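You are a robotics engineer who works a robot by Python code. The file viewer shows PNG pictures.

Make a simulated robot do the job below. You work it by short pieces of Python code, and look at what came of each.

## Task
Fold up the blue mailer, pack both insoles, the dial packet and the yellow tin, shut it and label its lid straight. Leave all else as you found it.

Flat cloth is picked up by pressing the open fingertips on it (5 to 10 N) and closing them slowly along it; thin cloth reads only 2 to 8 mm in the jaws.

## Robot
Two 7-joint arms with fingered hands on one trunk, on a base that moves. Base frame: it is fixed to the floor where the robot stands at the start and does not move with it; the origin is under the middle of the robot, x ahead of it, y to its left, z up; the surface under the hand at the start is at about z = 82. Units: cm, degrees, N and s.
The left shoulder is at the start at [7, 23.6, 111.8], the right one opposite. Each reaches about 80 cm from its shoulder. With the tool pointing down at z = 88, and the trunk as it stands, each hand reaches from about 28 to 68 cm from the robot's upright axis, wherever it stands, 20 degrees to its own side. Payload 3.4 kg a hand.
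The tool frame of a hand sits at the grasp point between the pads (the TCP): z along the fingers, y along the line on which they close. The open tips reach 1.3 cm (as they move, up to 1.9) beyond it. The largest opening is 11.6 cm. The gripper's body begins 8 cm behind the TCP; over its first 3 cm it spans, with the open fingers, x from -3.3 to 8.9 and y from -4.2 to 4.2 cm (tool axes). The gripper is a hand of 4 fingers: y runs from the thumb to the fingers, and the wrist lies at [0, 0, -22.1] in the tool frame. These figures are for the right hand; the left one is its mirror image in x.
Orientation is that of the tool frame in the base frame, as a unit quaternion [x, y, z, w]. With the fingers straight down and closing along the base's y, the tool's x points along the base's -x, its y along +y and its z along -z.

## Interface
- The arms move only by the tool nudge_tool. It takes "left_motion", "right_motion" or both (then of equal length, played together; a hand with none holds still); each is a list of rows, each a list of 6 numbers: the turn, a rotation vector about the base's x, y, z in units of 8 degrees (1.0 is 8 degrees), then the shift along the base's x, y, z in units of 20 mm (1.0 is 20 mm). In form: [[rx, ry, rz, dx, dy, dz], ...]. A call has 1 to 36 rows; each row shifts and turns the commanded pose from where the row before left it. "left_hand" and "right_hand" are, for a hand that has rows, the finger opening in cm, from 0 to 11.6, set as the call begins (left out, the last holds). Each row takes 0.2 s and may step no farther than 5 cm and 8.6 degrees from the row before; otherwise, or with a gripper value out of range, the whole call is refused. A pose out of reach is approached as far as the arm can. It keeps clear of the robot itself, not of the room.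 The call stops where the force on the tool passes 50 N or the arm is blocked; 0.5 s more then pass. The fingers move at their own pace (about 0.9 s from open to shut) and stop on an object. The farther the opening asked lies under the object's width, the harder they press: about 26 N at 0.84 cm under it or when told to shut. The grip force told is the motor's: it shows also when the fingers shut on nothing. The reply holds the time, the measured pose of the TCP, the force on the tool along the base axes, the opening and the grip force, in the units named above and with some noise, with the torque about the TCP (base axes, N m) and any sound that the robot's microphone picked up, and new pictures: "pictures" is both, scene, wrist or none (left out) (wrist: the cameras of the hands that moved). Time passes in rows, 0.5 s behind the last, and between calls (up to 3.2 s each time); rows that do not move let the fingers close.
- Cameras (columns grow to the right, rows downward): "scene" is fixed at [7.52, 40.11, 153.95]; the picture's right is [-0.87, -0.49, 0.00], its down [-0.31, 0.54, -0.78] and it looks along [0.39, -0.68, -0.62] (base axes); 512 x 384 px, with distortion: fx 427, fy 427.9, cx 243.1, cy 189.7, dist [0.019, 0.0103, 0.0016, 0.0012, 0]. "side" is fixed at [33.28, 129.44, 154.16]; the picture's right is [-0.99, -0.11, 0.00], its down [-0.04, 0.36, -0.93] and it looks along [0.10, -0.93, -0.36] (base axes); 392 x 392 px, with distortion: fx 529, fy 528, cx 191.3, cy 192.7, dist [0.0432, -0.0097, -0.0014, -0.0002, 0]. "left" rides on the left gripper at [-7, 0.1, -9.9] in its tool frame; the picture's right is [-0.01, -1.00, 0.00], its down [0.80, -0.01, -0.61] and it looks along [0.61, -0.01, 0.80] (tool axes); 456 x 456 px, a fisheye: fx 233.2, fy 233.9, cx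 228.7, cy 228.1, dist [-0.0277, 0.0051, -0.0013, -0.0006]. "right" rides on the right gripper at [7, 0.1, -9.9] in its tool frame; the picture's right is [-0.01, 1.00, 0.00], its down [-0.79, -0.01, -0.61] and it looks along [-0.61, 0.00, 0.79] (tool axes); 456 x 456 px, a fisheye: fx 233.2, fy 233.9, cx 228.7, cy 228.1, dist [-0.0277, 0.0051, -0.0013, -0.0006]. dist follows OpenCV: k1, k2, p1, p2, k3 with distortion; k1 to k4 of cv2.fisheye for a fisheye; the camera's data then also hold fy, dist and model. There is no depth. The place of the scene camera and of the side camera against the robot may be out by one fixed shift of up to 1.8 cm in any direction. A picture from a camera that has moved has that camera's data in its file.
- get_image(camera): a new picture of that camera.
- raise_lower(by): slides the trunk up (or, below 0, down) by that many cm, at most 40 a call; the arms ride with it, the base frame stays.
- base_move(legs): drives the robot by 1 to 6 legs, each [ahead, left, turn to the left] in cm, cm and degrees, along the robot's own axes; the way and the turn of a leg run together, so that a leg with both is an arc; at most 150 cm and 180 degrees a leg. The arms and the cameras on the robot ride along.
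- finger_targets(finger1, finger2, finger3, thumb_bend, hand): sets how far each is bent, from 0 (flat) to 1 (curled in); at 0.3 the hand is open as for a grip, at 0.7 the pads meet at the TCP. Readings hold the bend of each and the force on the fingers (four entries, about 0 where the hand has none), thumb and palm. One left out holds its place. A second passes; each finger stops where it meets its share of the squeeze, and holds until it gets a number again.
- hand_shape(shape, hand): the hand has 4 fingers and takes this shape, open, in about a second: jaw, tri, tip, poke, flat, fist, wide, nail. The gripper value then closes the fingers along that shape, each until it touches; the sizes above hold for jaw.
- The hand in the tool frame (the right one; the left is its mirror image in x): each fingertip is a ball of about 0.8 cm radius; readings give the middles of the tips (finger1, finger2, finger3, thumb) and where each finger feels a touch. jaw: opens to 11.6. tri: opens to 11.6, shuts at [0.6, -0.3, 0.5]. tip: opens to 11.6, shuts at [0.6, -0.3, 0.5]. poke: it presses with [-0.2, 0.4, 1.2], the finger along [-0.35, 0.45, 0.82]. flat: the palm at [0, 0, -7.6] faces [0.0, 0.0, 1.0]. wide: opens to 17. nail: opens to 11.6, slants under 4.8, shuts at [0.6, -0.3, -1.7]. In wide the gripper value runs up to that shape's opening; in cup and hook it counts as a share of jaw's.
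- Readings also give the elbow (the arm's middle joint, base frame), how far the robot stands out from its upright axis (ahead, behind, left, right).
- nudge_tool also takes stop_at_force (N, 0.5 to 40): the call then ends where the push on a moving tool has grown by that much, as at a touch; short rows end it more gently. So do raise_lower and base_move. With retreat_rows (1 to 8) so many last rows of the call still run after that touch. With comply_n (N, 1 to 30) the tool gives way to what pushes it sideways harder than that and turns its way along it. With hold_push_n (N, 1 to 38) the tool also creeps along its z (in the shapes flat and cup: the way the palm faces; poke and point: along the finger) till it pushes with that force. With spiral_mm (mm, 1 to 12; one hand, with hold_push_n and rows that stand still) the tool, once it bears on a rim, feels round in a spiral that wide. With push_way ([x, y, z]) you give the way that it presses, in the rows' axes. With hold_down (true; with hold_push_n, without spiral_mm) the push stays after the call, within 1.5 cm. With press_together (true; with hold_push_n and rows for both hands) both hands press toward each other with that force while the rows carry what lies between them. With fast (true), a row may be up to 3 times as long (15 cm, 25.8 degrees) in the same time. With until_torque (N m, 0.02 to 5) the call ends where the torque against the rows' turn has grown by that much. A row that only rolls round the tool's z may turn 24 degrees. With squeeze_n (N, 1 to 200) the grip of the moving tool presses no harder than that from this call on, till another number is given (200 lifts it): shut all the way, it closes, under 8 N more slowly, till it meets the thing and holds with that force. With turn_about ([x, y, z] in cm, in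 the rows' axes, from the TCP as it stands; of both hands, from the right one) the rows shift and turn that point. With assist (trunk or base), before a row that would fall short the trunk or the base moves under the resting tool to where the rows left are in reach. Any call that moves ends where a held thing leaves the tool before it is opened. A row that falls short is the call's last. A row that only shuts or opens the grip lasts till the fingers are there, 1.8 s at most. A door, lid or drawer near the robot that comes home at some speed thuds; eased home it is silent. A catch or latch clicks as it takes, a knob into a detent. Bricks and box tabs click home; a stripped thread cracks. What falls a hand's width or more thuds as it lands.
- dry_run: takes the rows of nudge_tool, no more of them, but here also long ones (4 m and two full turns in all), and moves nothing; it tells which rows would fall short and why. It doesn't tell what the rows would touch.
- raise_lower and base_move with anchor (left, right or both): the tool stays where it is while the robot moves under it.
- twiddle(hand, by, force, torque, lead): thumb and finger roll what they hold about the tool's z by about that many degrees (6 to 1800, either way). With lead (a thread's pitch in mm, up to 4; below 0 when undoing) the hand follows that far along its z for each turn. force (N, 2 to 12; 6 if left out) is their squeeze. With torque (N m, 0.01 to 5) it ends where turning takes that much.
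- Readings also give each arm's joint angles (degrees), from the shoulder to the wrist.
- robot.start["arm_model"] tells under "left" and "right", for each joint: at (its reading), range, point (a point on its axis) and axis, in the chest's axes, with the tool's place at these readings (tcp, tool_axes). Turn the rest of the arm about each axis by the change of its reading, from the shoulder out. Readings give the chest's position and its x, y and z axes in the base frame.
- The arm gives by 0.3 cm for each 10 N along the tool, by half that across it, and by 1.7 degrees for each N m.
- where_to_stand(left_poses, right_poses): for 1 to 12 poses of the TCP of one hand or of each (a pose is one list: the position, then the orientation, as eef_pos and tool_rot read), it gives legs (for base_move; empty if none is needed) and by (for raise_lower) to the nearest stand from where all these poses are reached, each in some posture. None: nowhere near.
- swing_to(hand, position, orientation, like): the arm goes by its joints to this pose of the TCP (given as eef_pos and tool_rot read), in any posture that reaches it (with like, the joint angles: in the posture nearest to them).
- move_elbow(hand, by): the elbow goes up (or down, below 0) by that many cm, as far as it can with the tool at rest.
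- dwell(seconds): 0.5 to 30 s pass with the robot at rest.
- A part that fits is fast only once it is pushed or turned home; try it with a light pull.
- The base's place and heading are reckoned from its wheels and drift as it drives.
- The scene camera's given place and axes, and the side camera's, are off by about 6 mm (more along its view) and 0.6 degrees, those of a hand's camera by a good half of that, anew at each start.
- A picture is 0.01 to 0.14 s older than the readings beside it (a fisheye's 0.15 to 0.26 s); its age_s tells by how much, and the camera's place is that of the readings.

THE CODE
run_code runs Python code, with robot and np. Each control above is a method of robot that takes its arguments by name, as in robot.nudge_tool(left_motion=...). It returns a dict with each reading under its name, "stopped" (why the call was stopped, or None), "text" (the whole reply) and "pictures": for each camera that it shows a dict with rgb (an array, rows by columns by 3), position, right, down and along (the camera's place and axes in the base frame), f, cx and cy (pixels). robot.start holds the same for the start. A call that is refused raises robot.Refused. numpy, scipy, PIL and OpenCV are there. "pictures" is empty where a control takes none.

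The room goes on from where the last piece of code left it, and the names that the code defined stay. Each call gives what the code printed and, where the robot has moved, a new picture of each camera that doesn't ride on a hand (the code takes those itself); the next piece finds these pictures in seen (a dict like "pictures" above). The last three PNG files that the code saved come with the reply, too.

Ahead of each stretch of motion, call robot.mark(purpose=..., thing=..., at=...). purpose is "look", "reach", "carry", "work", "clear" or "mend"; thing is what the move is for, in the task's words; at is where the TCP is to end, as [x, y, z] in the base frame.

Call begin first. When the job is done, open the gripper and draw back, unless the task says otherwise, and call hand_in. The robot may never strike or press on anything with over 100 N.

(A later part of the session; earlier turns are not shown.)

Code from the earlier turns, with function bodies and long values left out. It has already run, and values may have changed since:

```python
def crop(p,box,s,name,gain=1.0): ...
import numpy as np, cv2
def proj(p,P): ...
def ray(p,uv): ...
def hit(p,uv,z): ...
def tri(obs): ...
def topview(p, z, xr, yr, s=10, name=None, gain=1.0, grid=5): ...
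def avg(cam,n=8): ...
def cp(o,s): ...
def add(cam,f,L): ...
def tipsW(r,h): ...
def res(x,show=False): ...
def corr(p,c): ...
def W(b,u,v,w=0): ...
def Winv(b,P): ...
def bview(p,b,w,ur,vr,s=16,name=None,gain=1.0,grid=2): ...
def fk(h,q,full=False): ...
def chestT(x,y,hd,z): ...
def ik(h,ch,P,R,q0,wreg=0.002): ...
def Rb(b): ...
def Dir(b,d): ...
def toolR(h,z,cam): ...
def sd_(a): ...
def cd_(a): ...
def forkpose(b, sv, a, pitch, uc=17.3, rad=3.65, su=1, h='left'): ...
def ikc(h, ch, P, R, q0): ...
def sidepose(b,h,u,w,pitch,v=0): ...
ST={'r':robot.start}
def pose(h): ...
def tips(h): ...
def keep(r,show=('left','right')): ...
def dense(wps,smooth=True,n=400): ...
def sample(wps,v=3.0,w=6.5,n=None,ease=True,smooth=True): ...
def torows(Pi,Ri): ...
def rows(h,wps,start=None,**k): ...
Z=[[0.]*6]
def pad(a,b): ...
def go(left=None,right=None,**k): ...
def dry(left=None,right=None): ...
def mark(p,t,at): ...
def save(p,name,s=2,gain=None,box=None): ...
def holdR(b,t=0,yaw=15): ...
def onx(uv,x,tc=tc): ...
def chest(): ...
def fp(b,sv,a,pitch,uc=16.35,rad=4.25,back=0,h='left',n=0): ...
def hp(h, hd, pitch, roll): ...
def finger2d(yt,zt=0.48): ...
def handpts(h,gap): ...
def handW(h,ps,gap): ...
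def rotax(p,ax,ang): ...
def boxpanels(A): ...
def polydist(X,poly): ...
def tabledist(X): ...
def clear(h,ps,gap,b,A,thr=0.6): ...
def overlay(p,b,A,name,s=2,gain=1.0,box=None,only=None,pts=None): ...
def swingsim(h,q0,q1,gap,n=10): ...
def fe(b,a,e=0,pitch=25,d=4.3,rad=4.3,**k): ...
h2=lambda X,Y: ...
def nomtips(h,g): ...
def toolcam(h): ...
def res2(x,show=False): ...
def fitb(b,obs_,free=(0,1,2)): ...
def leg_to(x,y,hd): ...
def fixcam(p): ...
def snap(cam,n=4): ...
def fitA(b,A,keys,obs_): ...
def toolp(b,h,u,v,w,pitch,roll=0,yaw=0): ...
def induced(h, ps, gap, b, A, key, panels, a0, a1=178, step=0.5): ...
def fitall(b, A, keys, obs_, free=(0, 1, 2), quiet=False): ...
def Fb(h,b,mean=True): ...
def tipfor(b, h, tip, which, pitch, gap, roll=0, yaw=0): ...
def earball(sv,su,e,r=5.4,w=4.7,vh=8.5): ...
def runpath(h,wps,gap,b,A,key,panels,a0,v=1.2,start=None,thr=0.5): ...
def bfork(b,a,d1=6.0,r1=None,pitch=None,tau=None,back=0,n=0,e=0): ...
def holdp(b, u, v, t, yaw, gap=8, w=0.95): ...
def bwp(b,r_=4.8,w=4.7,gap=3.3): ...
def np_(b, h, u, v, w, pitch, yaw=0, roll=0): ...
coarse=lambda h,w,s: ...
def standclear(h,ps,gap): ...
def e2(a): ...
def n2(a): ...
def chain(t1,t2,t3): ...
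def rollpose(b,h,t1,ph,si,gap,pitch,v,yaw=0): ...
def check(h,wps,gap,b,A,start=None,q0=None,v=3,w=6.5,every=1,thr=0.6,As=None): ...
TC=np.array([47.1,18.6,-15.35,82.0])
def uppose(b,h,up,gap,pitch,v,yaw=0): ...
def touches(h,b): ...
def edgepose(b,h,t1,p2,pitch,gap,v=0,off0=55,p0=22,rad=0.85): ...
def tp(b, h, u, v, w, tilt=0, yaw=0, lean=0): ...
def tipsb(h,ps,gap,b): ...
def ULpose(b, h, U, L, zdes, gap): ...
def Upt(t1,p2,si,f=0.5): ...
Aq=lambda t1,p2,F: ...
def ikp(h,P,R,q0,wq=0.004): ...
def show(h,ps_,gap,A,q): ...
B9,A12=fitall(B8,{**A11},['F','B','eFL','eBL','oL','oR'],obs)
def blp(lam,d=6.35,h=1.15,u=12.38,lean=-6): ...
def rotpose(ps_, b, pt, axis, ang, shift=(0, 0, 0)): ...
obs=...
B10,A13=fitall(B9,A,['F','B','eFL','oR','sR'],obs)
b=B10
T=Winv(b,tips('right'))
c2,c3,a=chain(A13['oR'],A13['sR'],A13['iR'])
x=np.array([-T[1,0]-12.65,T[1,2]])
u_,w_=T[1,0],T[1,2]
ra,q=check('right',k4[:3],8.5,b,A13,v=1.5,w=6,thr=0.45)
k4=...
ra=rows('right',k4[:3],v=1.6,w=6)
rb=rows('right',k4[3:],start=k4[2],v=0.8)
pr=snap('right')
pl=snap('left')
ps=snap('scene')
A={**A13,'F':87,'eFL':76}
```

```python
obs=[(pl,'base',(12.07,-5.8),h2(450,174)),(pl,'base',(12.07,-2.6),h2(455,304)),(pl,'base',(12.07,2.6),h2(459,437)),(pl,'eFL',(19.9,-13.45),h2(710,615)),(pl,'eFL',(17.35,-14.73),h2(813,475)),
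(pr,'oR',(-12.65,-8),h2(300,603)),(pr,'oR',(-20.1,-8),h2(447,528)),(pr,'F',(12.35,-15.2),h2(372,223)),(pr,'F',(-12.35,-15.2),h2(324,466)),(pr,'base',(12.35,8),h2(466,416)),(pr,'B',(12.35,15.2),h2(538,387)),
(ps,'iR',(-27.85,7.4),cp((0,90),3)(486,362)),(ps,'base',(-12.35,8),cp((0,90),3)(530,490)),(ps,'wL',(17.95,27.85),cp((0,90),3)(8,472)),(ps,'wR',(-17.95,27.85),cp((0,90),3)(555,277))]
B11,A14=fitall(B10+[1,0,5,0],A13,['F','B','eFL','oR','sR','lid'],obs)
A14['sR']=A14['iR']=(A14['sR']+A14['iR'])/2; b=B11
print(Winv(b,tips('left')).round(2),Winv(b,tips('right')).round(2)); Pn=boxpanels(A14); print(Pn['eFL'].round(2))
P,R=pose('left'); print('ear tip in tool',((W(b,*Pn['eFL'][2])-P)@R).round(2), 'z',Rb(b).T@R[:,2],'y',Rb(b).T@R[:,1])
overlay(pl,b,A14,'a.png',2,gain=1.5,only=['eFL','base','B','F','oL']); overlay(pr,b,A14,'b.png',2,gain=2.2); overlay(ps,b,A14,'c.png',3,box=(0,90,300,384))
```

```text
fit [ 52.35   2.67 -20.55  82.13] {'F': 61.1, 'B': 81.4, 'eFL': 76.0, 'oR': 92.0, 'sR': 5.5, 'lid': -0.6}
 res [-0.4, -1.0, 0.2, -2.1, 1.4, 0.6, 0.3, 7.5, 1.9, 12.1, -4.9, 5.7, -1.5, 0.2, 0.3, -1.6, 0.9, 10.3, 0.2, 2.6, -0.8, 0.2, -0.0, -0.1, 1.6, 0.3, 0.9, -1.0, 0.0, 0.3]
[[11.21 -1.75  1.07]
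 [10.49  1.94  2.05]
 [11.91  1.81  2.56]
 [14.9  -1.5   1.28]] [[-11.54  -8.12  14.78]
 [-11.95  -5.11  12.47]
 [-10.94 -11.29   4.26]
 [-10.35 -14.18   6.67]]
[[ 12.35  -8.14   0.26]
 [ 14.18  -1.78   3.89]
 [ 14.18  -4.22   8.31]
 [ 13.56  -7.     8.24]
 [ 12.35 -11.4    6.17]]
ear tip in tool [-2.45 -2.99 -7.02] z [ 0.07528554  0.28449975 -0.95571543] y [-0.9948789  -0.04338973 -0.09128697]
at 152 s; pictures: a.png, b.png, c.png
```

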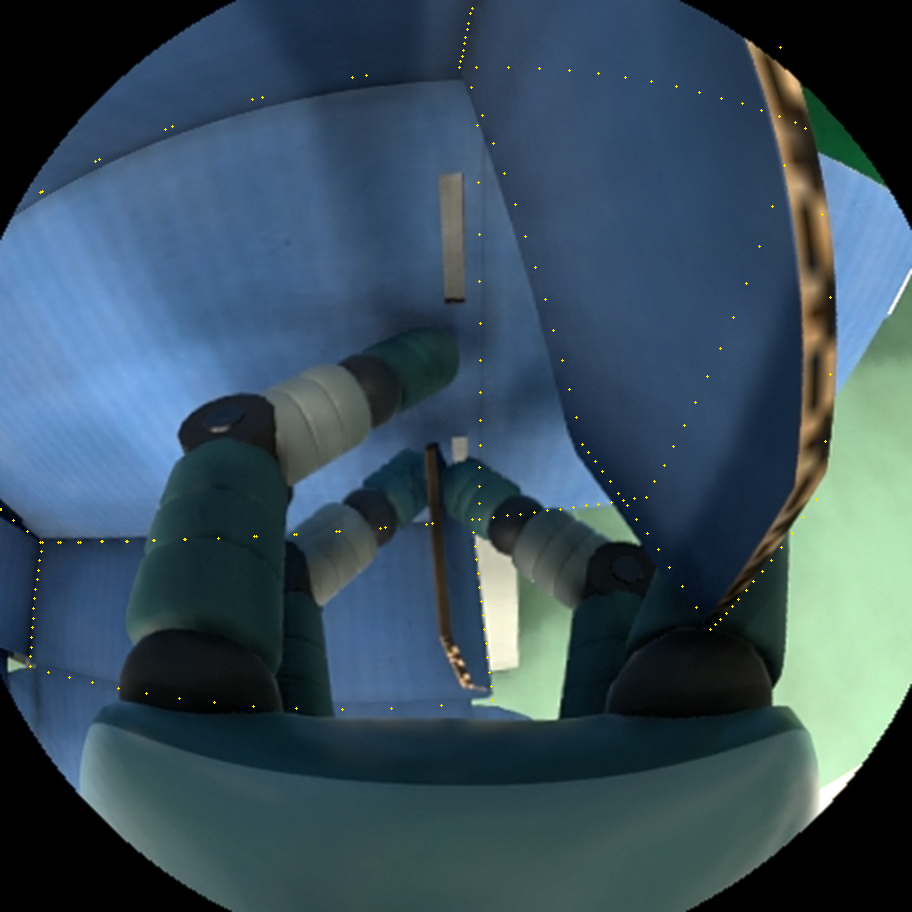

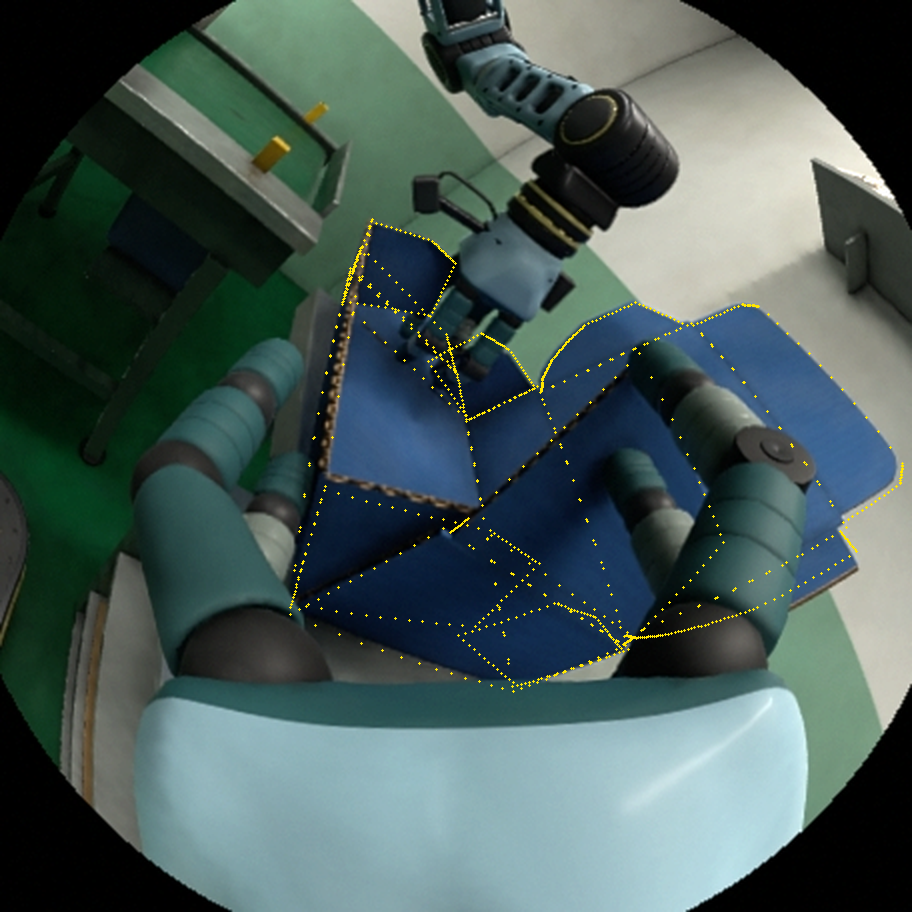

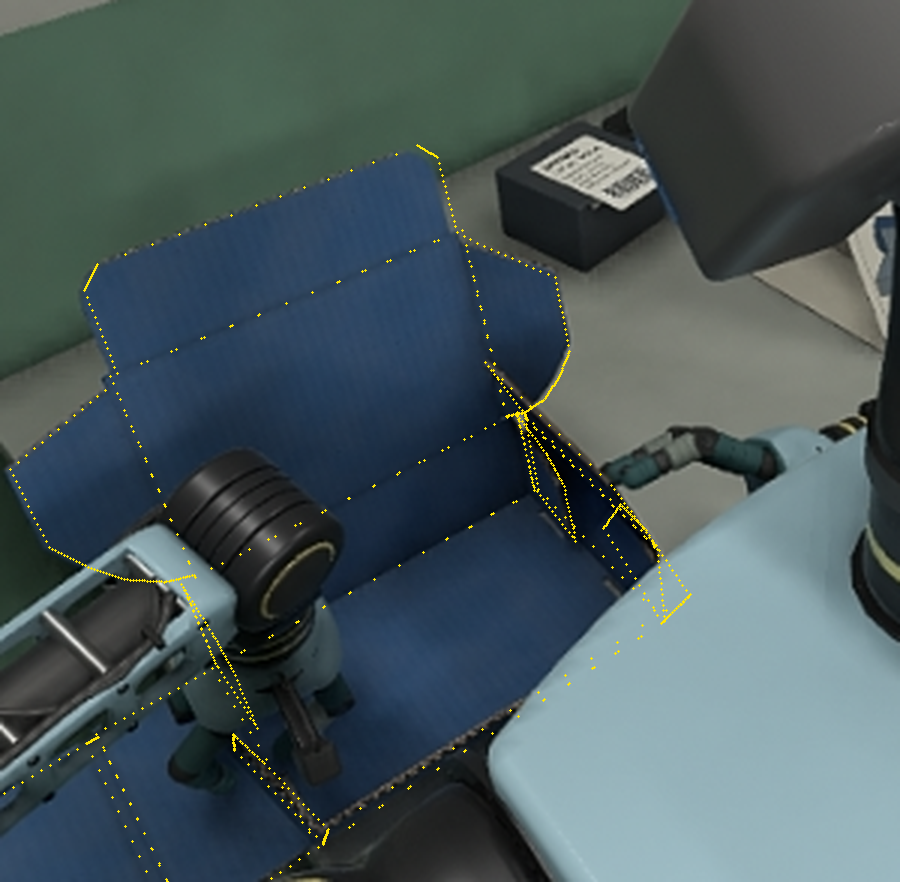

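```python
L0=pose('left'); f1=Winv(b,tips('left'))[0]
p1=rotpose(L0,b,f1,(1,0,0),4.5)
print('z',Rb(b).T@p1[1][:,2])
p2=rotpose(p1,b,f1,(0,1,0),5.5); print('z',Rb(b).T@p2[1][:,2],'y',Rb(b).T@p2[1][:,1])
p2b=rotpose(p1,b,f1,(0,1,0),-5.5); print('z',Rb(b).T@p2b[1][:,2],'y',Rb(b).T@p2b[1][:,1])
for p_ in (p2,p2b):
    print(((W(b,*Pn['eFL'][2])-p_[0])@p_[1]).round(2), Winv(b,p_[0]+np.array(ST['r']['left_fingertips'])@p_[1].T).round(2))
```

```text
z [ 0.07528554  0.20863816 -0.97509087]
z [ 0.16839726  0.20863816 -0.96338594] y [-0.98190247 -0.05041826 -0.18255286]
z [-0.01851937  0.20863816 -0.97781754] y [-0.99869488 -0.05041826  0.00815697]
[-3.15 -3.59 -6.61] [[11.21 -1.75  1.07]
 [10.43  2.    1.69]
 [11.79  1.91  2.33]
 [14.87 -1.49  1.62]]
[-2.94 -2.26 -7.27] [[11.21 -1.75  1.07]
 [10.56  2.    1.83]
 [12.02  1.91  2.2 ]
 [14.9  -1.49  0.91]]
at 152 s; pictures: none, as the robot has not moved
```

```python
p2=rotpose(p1,b,f1,(0,1,0),-4.9)
pm=rotpose(rotpose(L0,b,f1,(1,0,0),4.0),b,f1,(0,1,0),-0.8)
mark('mend','blue mailer front-left ear',p2[0])
r=go(left=rows('left',[pm,p2],n=4)+Z,hold_push_n=23,hold_down=True,push_way=[0,0,-1])
print(touches('left',b),touches('right',b),Fb('right',b),Winv(b,tips('left')).round(2))
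pr=snap('right'); pl=snap('left'); ps=snap('scene')
overlay(pl,b,A14,'a.png',2,gain=1.5,only=['eFL','base','B','F','oL']); overlay(pr,b,A14,'b.png',2,gain=2.2)
```

```text
t 153.2 stopped: None
  | left joints allow a turn about the tool's z of: [150.0, -220.0]
  | stops so far: 1
  left P [56.58, 13.7, 83.85] F [3.0, 0.9, 24.3] T [0.23, 0.12, -0.09] gap 2.26 grip 18.8 ff [11.1, 9.0, 9.6, 0.0, 8.3, 0.0] q [68.2, 56.9, -79.4, 126.6, 64.2, -86.4, -23.2]
    left_touch [[-2.29, 0.58, 1.16], [1.72, 0.57, 0.54], [1.99, 0.26, -0.02], [-2.28, -3.34, 1.27]]
  right P [39.29, -4.55, 91.66] F [-0.1, -1.4, -0.8] T [0.02, 0.02, -0.01] gap 8.55 grip 0.0 ff [0.0, 0.5, 0.8, 0.0, 0.1, 0.0] q [-19.7, 47.7, -11.9, 128.9, -53.5, 46.6, 129.2]
    right_touch [None, [-1.91, 4.81, 1.13], [-2.2, -4.14, 0.61], None]
[(0, [11.36, -1.93, 0.08], [0.05, -0.13, -1.08]), (1, [11.15, 1.85, 1.56], [0.53, -0.14, -0.13]), (2, [11.44, 2.01, 2.17], [-0.52, 0.06, 0.02]), (3, [15.27, -1.68, 0.03], [0.29, -0.26, -1.02])] [(1, [-11.0, -5.15, 12.22], [0.65, -0.06, -0.33]), (2, [-10.6, -10.32, 4.9], [-0.01, 0.83, 0.39])] [-1.35  0.4  -0.8 ] [[11.31 -1.8   1.17]
 [10.62  1.98  1.69]
 [11.97  1.95  2.14]
 [14.98 -1.42  1.05]]
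at 153 s; pictures: scene, side, a.png, b.png
```

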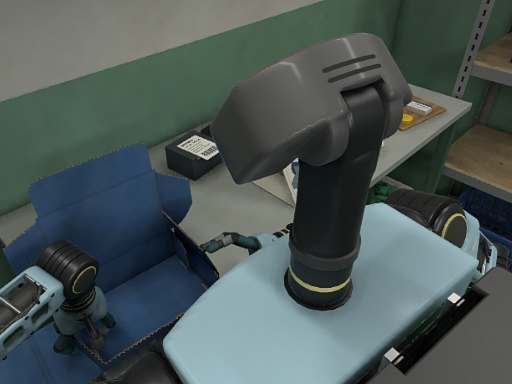

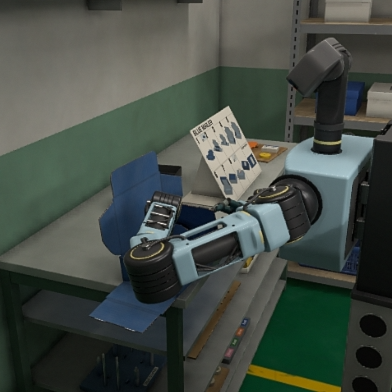

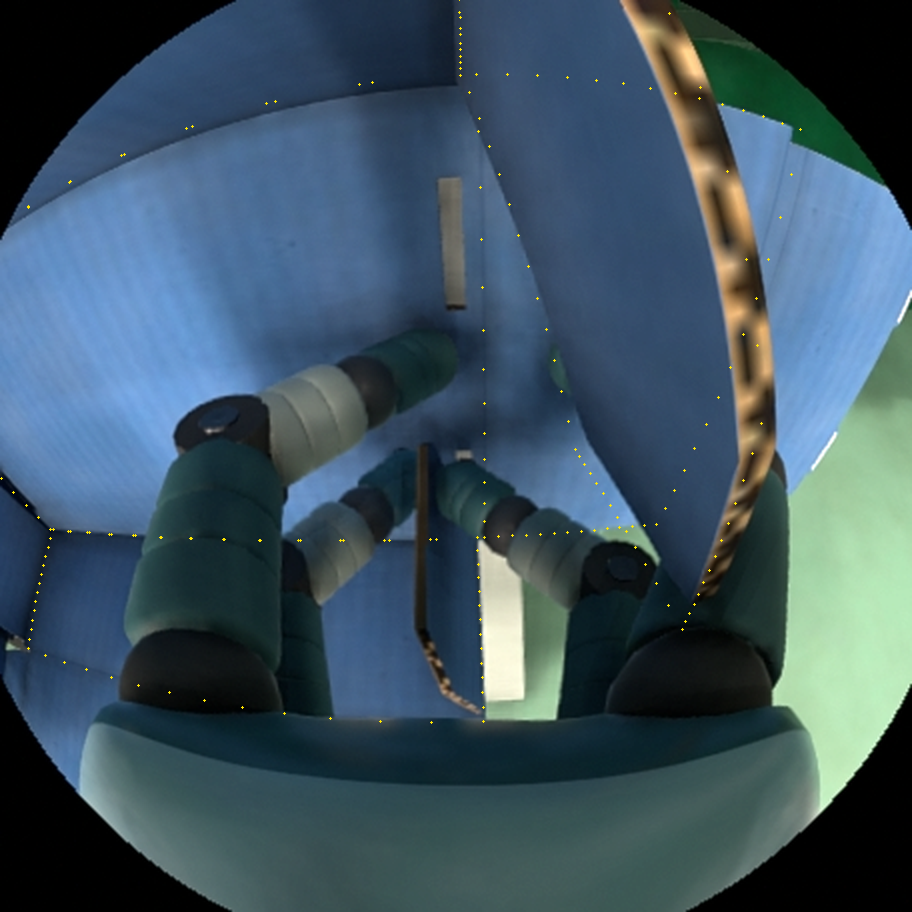

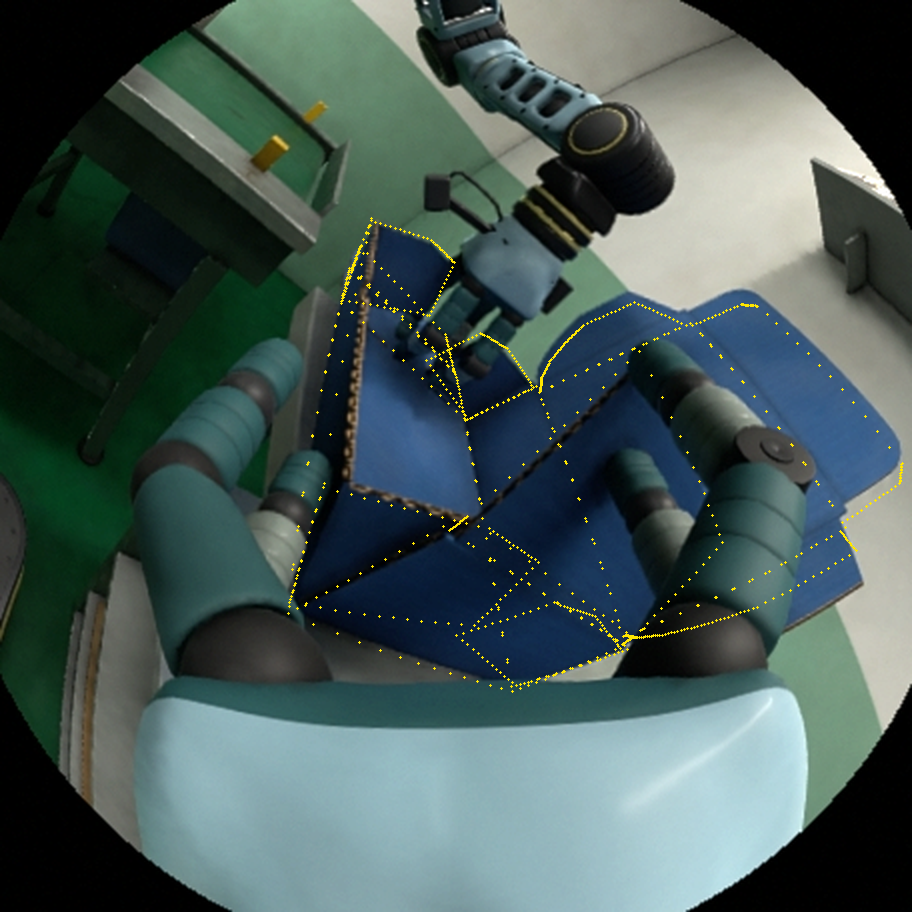

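```python
obs=[(pl,'base',(12.07,-5.8),h2(449,178)),(pl,'base',(12.07,-2.6),h2(456,309)),(pl,'base',(12.07,2.6),h2(463,452)),(pl,'eFL',(19.9,-13.45),h2(703,596)),(pl,'eFL',(17.35,-14.73),h2(757,452)),(pl,'eFL',(19.9,-8.4),h2(590,446)),
(pr,'oR',(-12.65,-8),h2(298,600)),(pr,'oR',(-20.1,-8),h2(451,535)),(pr,'F',(12.35,-15.2),h2(378,223)),(pr,'F',(-12.35,-15.2),h2(348,480)),(pr,'base',(12.35,8),h2(466,416)),(pr,'B',(12.35,15.2),h2(535,385)),(pl,'base',(-12.35,8),h2(50,531)),(pl,'oL',(20.1,-8),h2(793,127))]
B12,A15=fitall(B11,A14,['F','B','eFL','oR','oL'],obs)
b=B12; Pn=boxpanels(A15); P,R=pose('left')
print(Winv(b,tips('left')).round(2),Winv(b,tips('right')).round(2))
for F_ in (A15['F'],70,74,78,82,88):
    e=boxpanels({**A15,'F':F_})['eFL']; print(round(F_),[((W(b,*e[i])-P)@R).round(2).tolist() for i in (1,2,3)])
print(finger2d(3.2))
```

```text
fit [ 52.47   2.58 -20.09  82.13] {'F': 63.9, 'B': 83.4, 'eFL': 72.1, 'oR': 91.2, 'oL': -1.8}
 res [-0.9, 0.5, -0.0, -0.8, 1.2, -0.3, -1.3, 7.5, 1.7, 1.1, 1.1, -4.4, -2.4, 8.9, -1.0, 0.1, -0.6, -0.9, -2.0, 7.6, -0.3, 2.4, -0.3, 0.2, 2.8, 0.5, 0.2, -0.4]
[[11.36 -1.85  1.17]
 [10.64  1.93  1.69]
 [11.99  1.9   2.14]
 [15.04 -1.45  1.05]] [[-11.14  -8.38  14.71]
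 [-11.56  -5.33  12.56]
 [-10.45 -11.38   4.51]
 [ -9.88 -14.4    6.58]]
64 [[-1.5, -2.73, -2.14], [-2.68, -2.65, -7.05], [-5.29, -1.7, -7.72]]
70 [[-1.32, -2.74, -1.4], [-1.98, -2.69, -6.4], [-4.49, -1.75, -7.36]]
74 [[-1.25, -2.74, -0.9], [-1.55, -2.72, -5.94], [-4.0, -1.78, -7.07]]
78 [[-1.21, -2.75, -0.4], [-1.16, -2.75, -5.45], [-3.52, -1.81, -6.75]]
82 [[-1.2, -2.75, 0.1], [-0.8, -2.77, -4.93], [-3.07, -1.84, -6.4]]
88 [[-1.26, -2.74, 0.85], [-0.34, -2.8, -4.11], [-2.43, -1.88, -5.81]]
(array([ 2.8 , -7.75]), array([ 5.26196465, -3.68782939]), array([3.2 , 0.48]))
at 153 s; pictures: none, as the robot has not moved
```

```python
P,R=pose('right'); t_=(P+Dir(b,(0,2.35,-0.15)),R)
mark('work','blue mailer front wall',t_[0])
r=go(right=rows('right',[t_],n=5)+Z)
print(touches('left',b),touches('right',b),Fb('right',b),Winv(b,tips('right')).round(2))
pr=snap('right'); pl=snap('left'); ps=snap('scene')
A={**A15,'F':87}
overlay(pl,b,A,'a.png',2,gain=1.5,only=['eFL','base','B','F','oL']); overlay(pr,b,A,'b.png',2,gain=2.2); overlay(ps,b,A,'c.png',3,box=(0,90,300,384))
```

```text
t 155.0 stopped: None
  | right joints allow a turn about the tool's z of: [90.0, -310.0]
  | stops so far: 1
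  left P [56.58, 13.78, 83.92] F [7.0, 3.1, 23.1] T [0.19, 0.4, -0.03] gap 2.31 grip 21.1 ff [13.3, 9.2, 10.1, 0.1, 8.8, 0.1] q [68.1, 56.9, -79.3, 126.1, 64.6, -86.3, -23.5]
    left_touch [[-2.31, 0.63, 1.08], [1.73, 0.64, 0.43], [2.02, 0.21, -0.05], [-2.47, -3.54, 1.3]]
  right P [41.41, -5.25, 91.58] F [-6.2, -0.1, -1.3] T [0.02, 0.25, 0.01] gap 8.62 grip 0.0 ff [0.0, 0.7, 6.0, 0.0, 0.1, 0.1] q [-13.4, 45.6, -14.5, 124.5, -54.8, 48.4, 132.0]
    right_touch [None, [-1.87, 4.89, 1.1], [-2.12, -4.9, 0.52], None]
[(0, [11.43, -2.05, 0.24], [0.0, -0.17, -1.01]), (1, [11.19, 1.75, 1.73], [0.46, -0.15, -0.02]), (2, [11.6, 1.96, 2.26], [-0.48, 0.08, 0.06]), (3, [15.6, -1.92, 0.04], [0.43, -0.38, -1.05])] [(1, [-10.84, -3.11, 12.19], [0.62, -0.05, -0.25]), (2, [-10.42, -8.9, 4.27], [0.07, 0.54, 0.25])] [-2.22 -5.79 -1.3 ] [[-11.04  -6.1   14.61]
 [-11.46  -3.07  12.43]
 [-10.49  -9.43   4.03]
 [ -9.85 -12.2    6.54]]
at 155 s; pictures: scene, side, a.png, b.png, c.png
```

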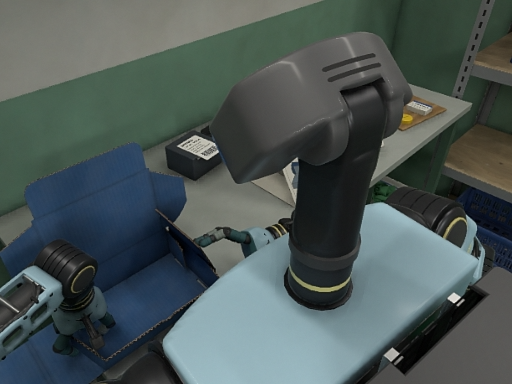

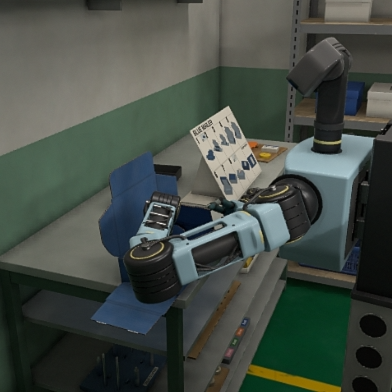

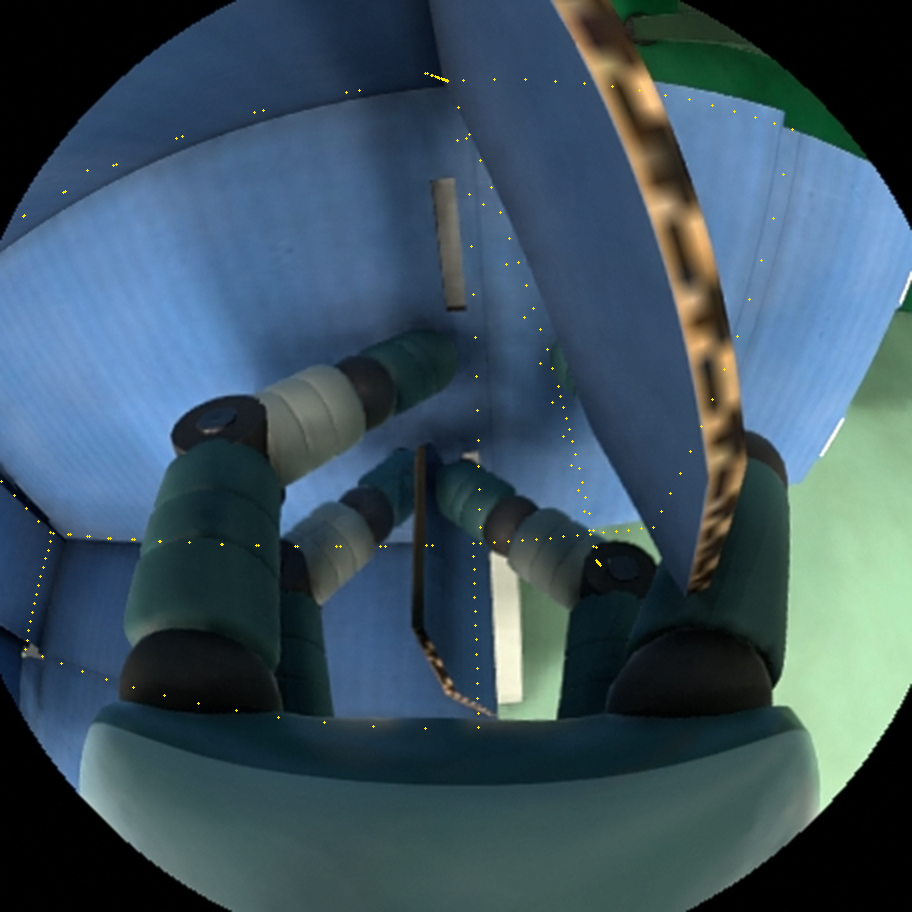

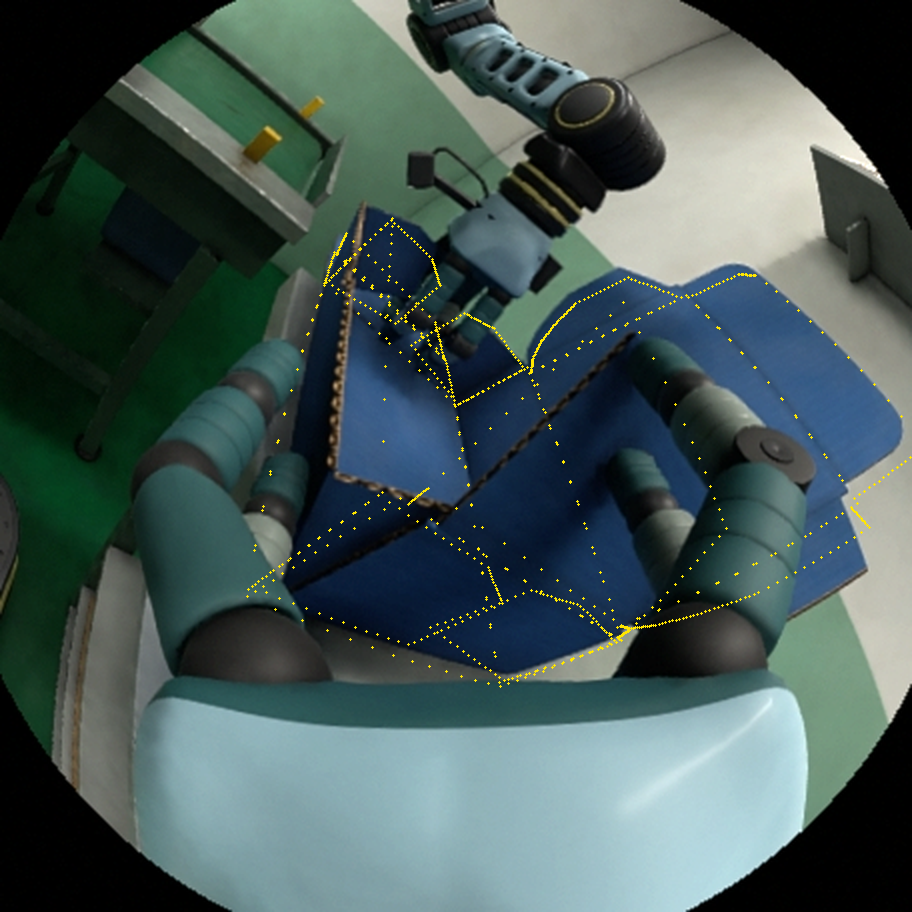

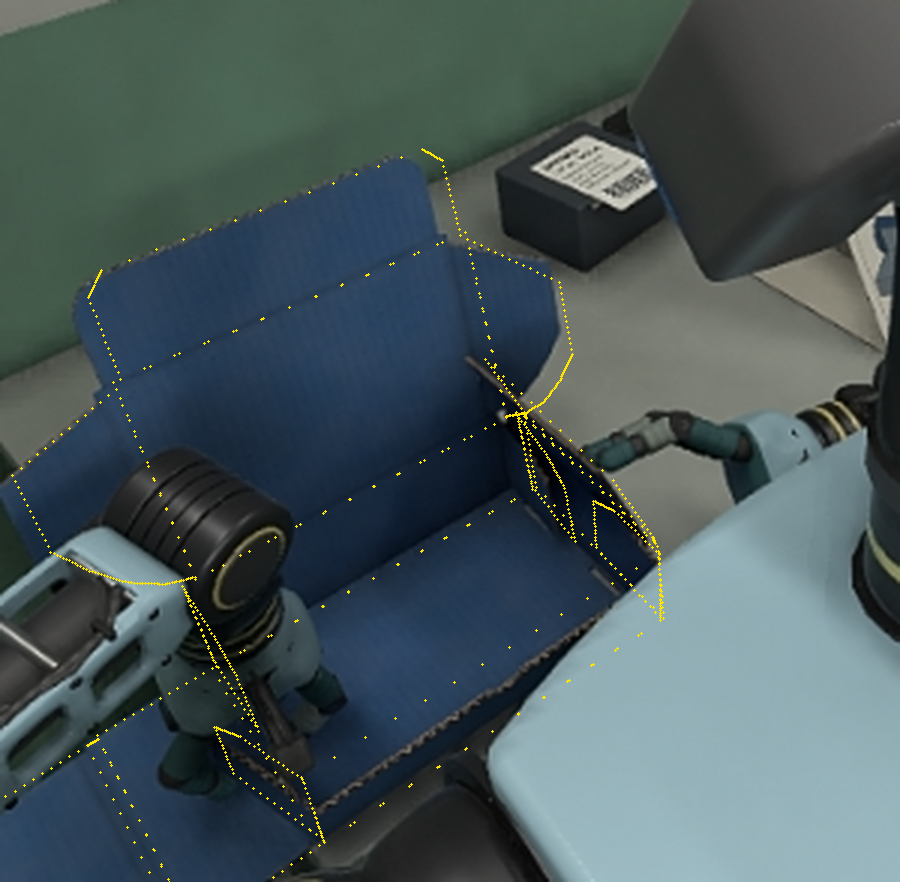

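```python
mark('mend','blue mailer front-left ear',pose('left')[0])
r=keep(robot.finger_targets(thumb_bend=0.655,hand='left'))
print(r['left_bend'],r['left_fingertips'],touches('left',b),touches('right',b),Fb('right',b)); print(r['text'])
pr=snap('right'); pl=snap('left'); ps=snap('scene')
save(pl,'a.png',2,gain=1.5); save(pr,'b.png',2,gain=2.2)
```

```text
t 156.2 stopped: None
  | stops so far: 1
  left P [56.7, 13.72, 84.02] F [5.2, 4.3, 24.9] T [0.37, 0.54, -0.07] gap 1.51 grip 23.4 ff [16.1, 9.0, 10.0, 0.0, 12.7, 0.0] q [68.3, 56.6, -79.2, 125.8, 65.0, -86.7, -23.7]
    left_mean force [5.48, 3.39, 24.13]
    left_touch [[-2.3, 0.53, 1.2], [1.68, 0.62, 0.51], [2.02, 0.26, 0.04], [-2.39, -2.72, 1.47]]
  right P [41.43, -5.24, 91.6] F [-3.9, 0.5, -1.9] T [0.0, 0.18, 0.02] gap 8.5 grip 0.0 ff [0.0, 0.7, 4.9, 0.1, 0.1, 0.0] q [-13.4, 45.5, -14.5, 124.4, -54.8, 48.4, 131.9]
    right_mean force [-4.77, -0.15, -1.25]
    right_touch [None, [-1.96, 4.65, 1.05], [-2.11, -4.38, 0.55], None]
[0.72, 0.68, 0.73, 0.61] [[-1.93, 0.59, 0.17], [1.91, 1.09, 0.44], [1.9, -0.26, -0.01], [-1.92, -2.44, 0.63]] [(0, [11.52, -1.89, 0.24], [0.08, -0.15, -1.08]), (1, [11.19, 1.85, 1.73], [0.48, -0.18, -0.11]), (2, [11.53, 2.11, 2.26], [-0.53, 0.1, -0.03]), (3, [14.77, -1.73, 0.0], [0.31, -0.27, -0.91])] [(1, [-10.87, -3.18, 11.97], [0.54, -0.1, -0.3]), (2, [-10.42, -8.57, 4.71], [-0.08, 0.56, 0.33])] [-1.78 -4.43 -1.25]
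clock: 156.2
left_eef_pos: [56.7, 13.72, 84.02]
left_tool_rot: [0.974, -0.203, 0.102, 0.014]
left_force: [5.2, 4.3, 24.9]
left_mean force: [5.48, 3.39, 24.13]
left_wrist_torque: [0.37, 0.54, -0.07]
left_finger_gap: 1.51
left_grasp_force: 23.4
left_shape: fingers
left_bend: [0.72, 0.68, 0.73, 0.61]
left_finger forces: [16.1, 9.0, 10.0, 0.0, 12.7, 0.0]
left_fingertips: [[-1.93, 0.59, 0.17], [1.91, 1.09, 0.44], [1.9, -0.26, -0.01], [-1.92, -2.44, 0.63]]
left_touch: [[-2.3, 0.53, 1.2], [1.68, 0.62, 0.51], [2.02, 0.26, 0.04], [-2.39, -2.72, 1.47]]
left_joint angles: [68.3, 56.6, -79.2, 125.8, 65.0, -86.7, -23.7]
left_elbow: [49.36, 45.84, 105.45]
right_eef_pos: [41.43, -5.24, 91.6]
right_tool_rot: [0.393, 0.587, 0.706, -0.046]
right_force: [-3.9, 0.5, -1.9]
right_mean force: [-4.77, -0.15, -1.25]
right_wrist_torque: [0.0, 0.18, 0.02]
right_finger_gap: 8.5
right_grasp_force: 0.0
right_shape: jaw
right_bend: [0.4, 0.41, 0.42, 0.4]
right_finger forces: [0.0, 0.7, 4.9, 0.1, 0.1, 0.0]
right_fingertips: [[1.91, 5.04, 0.39], [-1.93, 5.0, 0.54], [-1.86, -4.99, 0.53], [1.92, -5.15, 0.52]]
right_touch: [-, [-1.96, 4.65, 1.05], [-2.11, -4.38, 0.55], -]
right_joint angles: [-13.4, 45.5, -14.5, 124.4, -54.8, 48.4, 131.9]
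right_elbow: [0.08, -28.67, 91.92]
trunk travel left (down, up): [-62.4, 31.6]
robot x, y, heading: [11.24, 12.66, -21.6]
stands out: [44.7, 26.3, 51.3, 50.3]
chest position: [11.04, 12.68, 111.81]
chest axes: [[0.9291, -0.3699, 0.0007], [0.3699, 0.9291, 0.0005], [-0.0008, -0.0003, 1.0]]
stops so far: 1
at 156 s; pictures: scene, side, a.png, b.png
```

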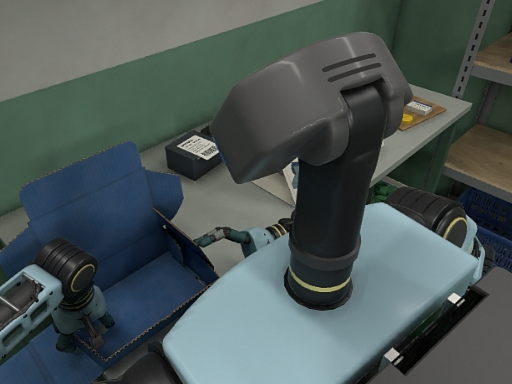

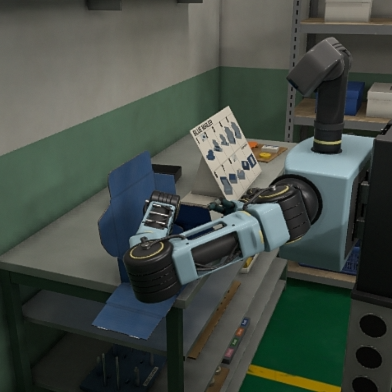

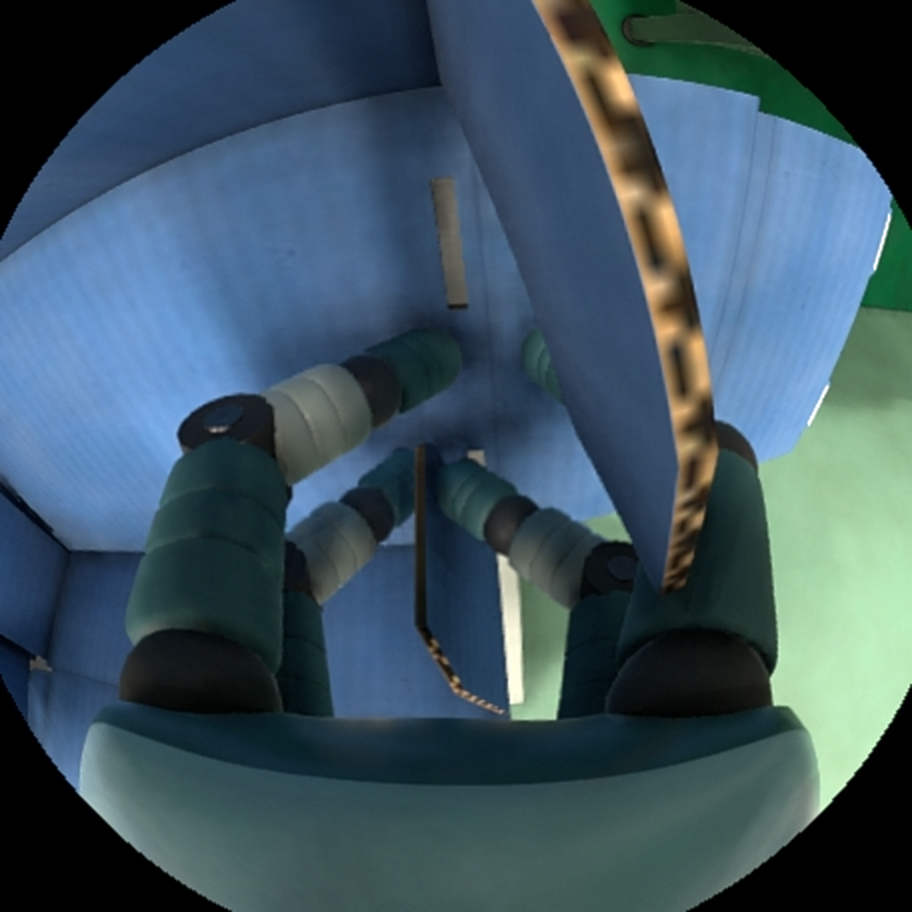

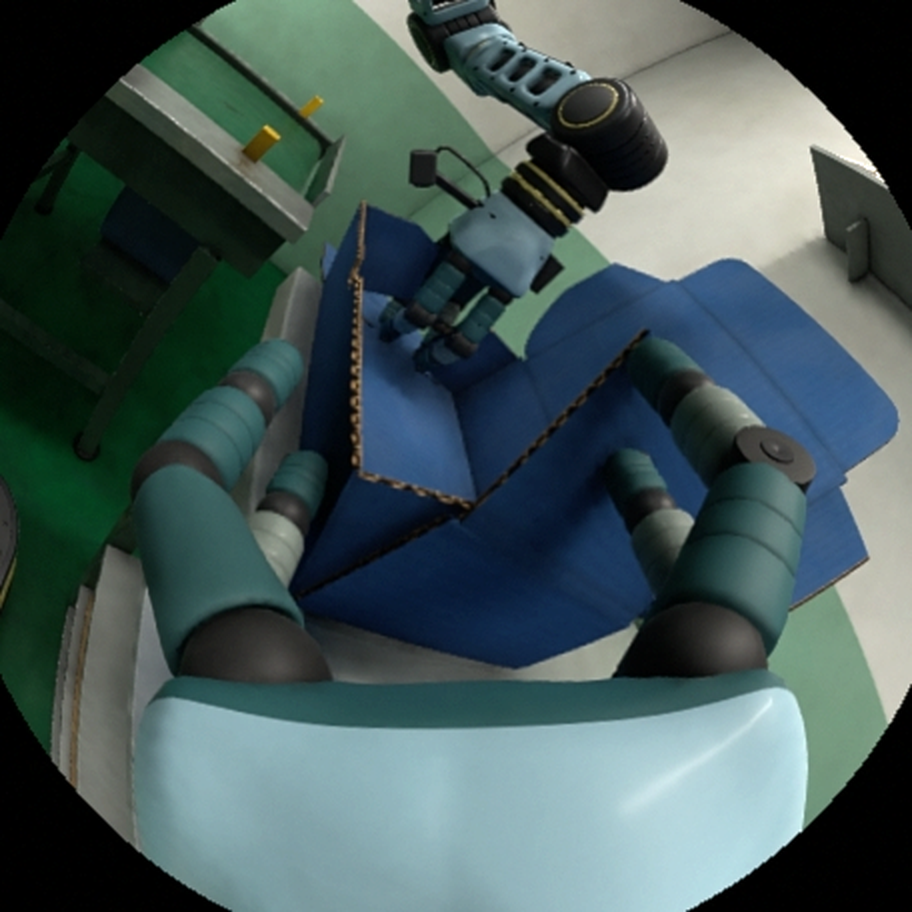

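```python
obs=[(pl,'base',(12.07,-5.8),h2(442,178)),(pl,'base',(12.07,-2.6),h2(458,309)),(pl,'base',(12.07,2.6),h2(476,451)),(pl,'eFL',(19.9,-13.45),h2(673,590)),(pl,'eFL',(17.35,-14.73),h2(698,452)),
(pr,'oR',(-12.65,-8),h2(300,597)),(pr,'oR',(-20.1,-8),h2(455,517)),(pr,'F',(12.35,-15.2),h2(363,204)),(pr,'F',(-12.35,-15.2),h2(358,468)),(pr,'base',(12.35,8),h2(455,393)),(pr,'B',(12.35,15.2),h2(524,357)),(pl,'base',(-12.35,8),h2(70,551)),(pl,'oL',(20.1,-8),h2(759,96)),(pr,'oR',(-20.1,8),h2(630,622)),(pr,'oR',(-12.65,8),h2(515,667)),(pr,'iR',(-27.85,-7.4),h2(645,333))]
B13,A16=fitall(B12+[.6,0,4,0],A15,['F','B','eFL','oR','sR','oL'],obs,free=(0,1,2,3))
b=B13; print(Winv(b,tips('left')).round(2),Winv(b,tips('right')).round(2)); print('corner',Winv(b,W(TC,0,0,0)),Winv(b,W(TC,0,20,0)),Winv(b,W(TC,-26,0,0)))
P,R=pose('left'); print('z',Rb(b).T@R[:,2],'y',Rb(b).T@R[:,1]); e=boxpanels(A16)['eFL']; print([((W(b,*e[i])-P)@R).round(2).tolist() for i in (1,2,3)])
overlay(pl,b,A16,'a.png',2,gain=1.5,only=['eFL','base','B','F','oL']); overlay(pr,b,A16,'b.png',2,gain=2.2); overlay(ps,b,A16,'c.png',3,box=(0,90,300,384))
```

```text
fit [ 53.57   2.66 -15.93  82.15] {'F': 66.0, 'B': 86.6, 'eFL': 74.0, 'oR': 94.6, 'sR': 6.5, 'oL': -9.3}
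 res [-0.5, -0.3, 1.1, -2.0, 2.2, -0.6, 1.8, 5.8, -0.1, 1.3, -4.1, 9.8, -3.6, 0.7, 0.4, -2.0, -3.6, 15.0, 0.1, 2.7, -0.7, 0.5, 4.8, -1.4, 0.3, -1.6, -3.0, -0.6, 0.1, 3.5, -0.7, 1.9]
[[11.16 -1.94  1.3 ]
 [10.16  1.78  1.81]
 [11.5   1.86  2.27]
 [14.16 -1.43  0.89]] [[-10.94  -7.9   14.61]
 [-11.53  -4.93  12.24]
 [-10.02 -10.89   4.36]
 [ -9.28 -13.89   6.53]]
corner [ 13.55384404 -10.59067573  -0.15398671] [13.75471354  9.40831553 -0.15398671] [-12.4448446  -10.32954539  -0.15398671]
z [-0.01308164  0.20435095 -0.97881028] y [-0.99126155 -0.13115178 -0.01413315]
[[-1.56, -2.73, -1.76], [-2.6, -2.53, -6.7], [-5.15, -1.47, -7.43]]
at 156 s; pictures: a.png, b.png, c.png
```

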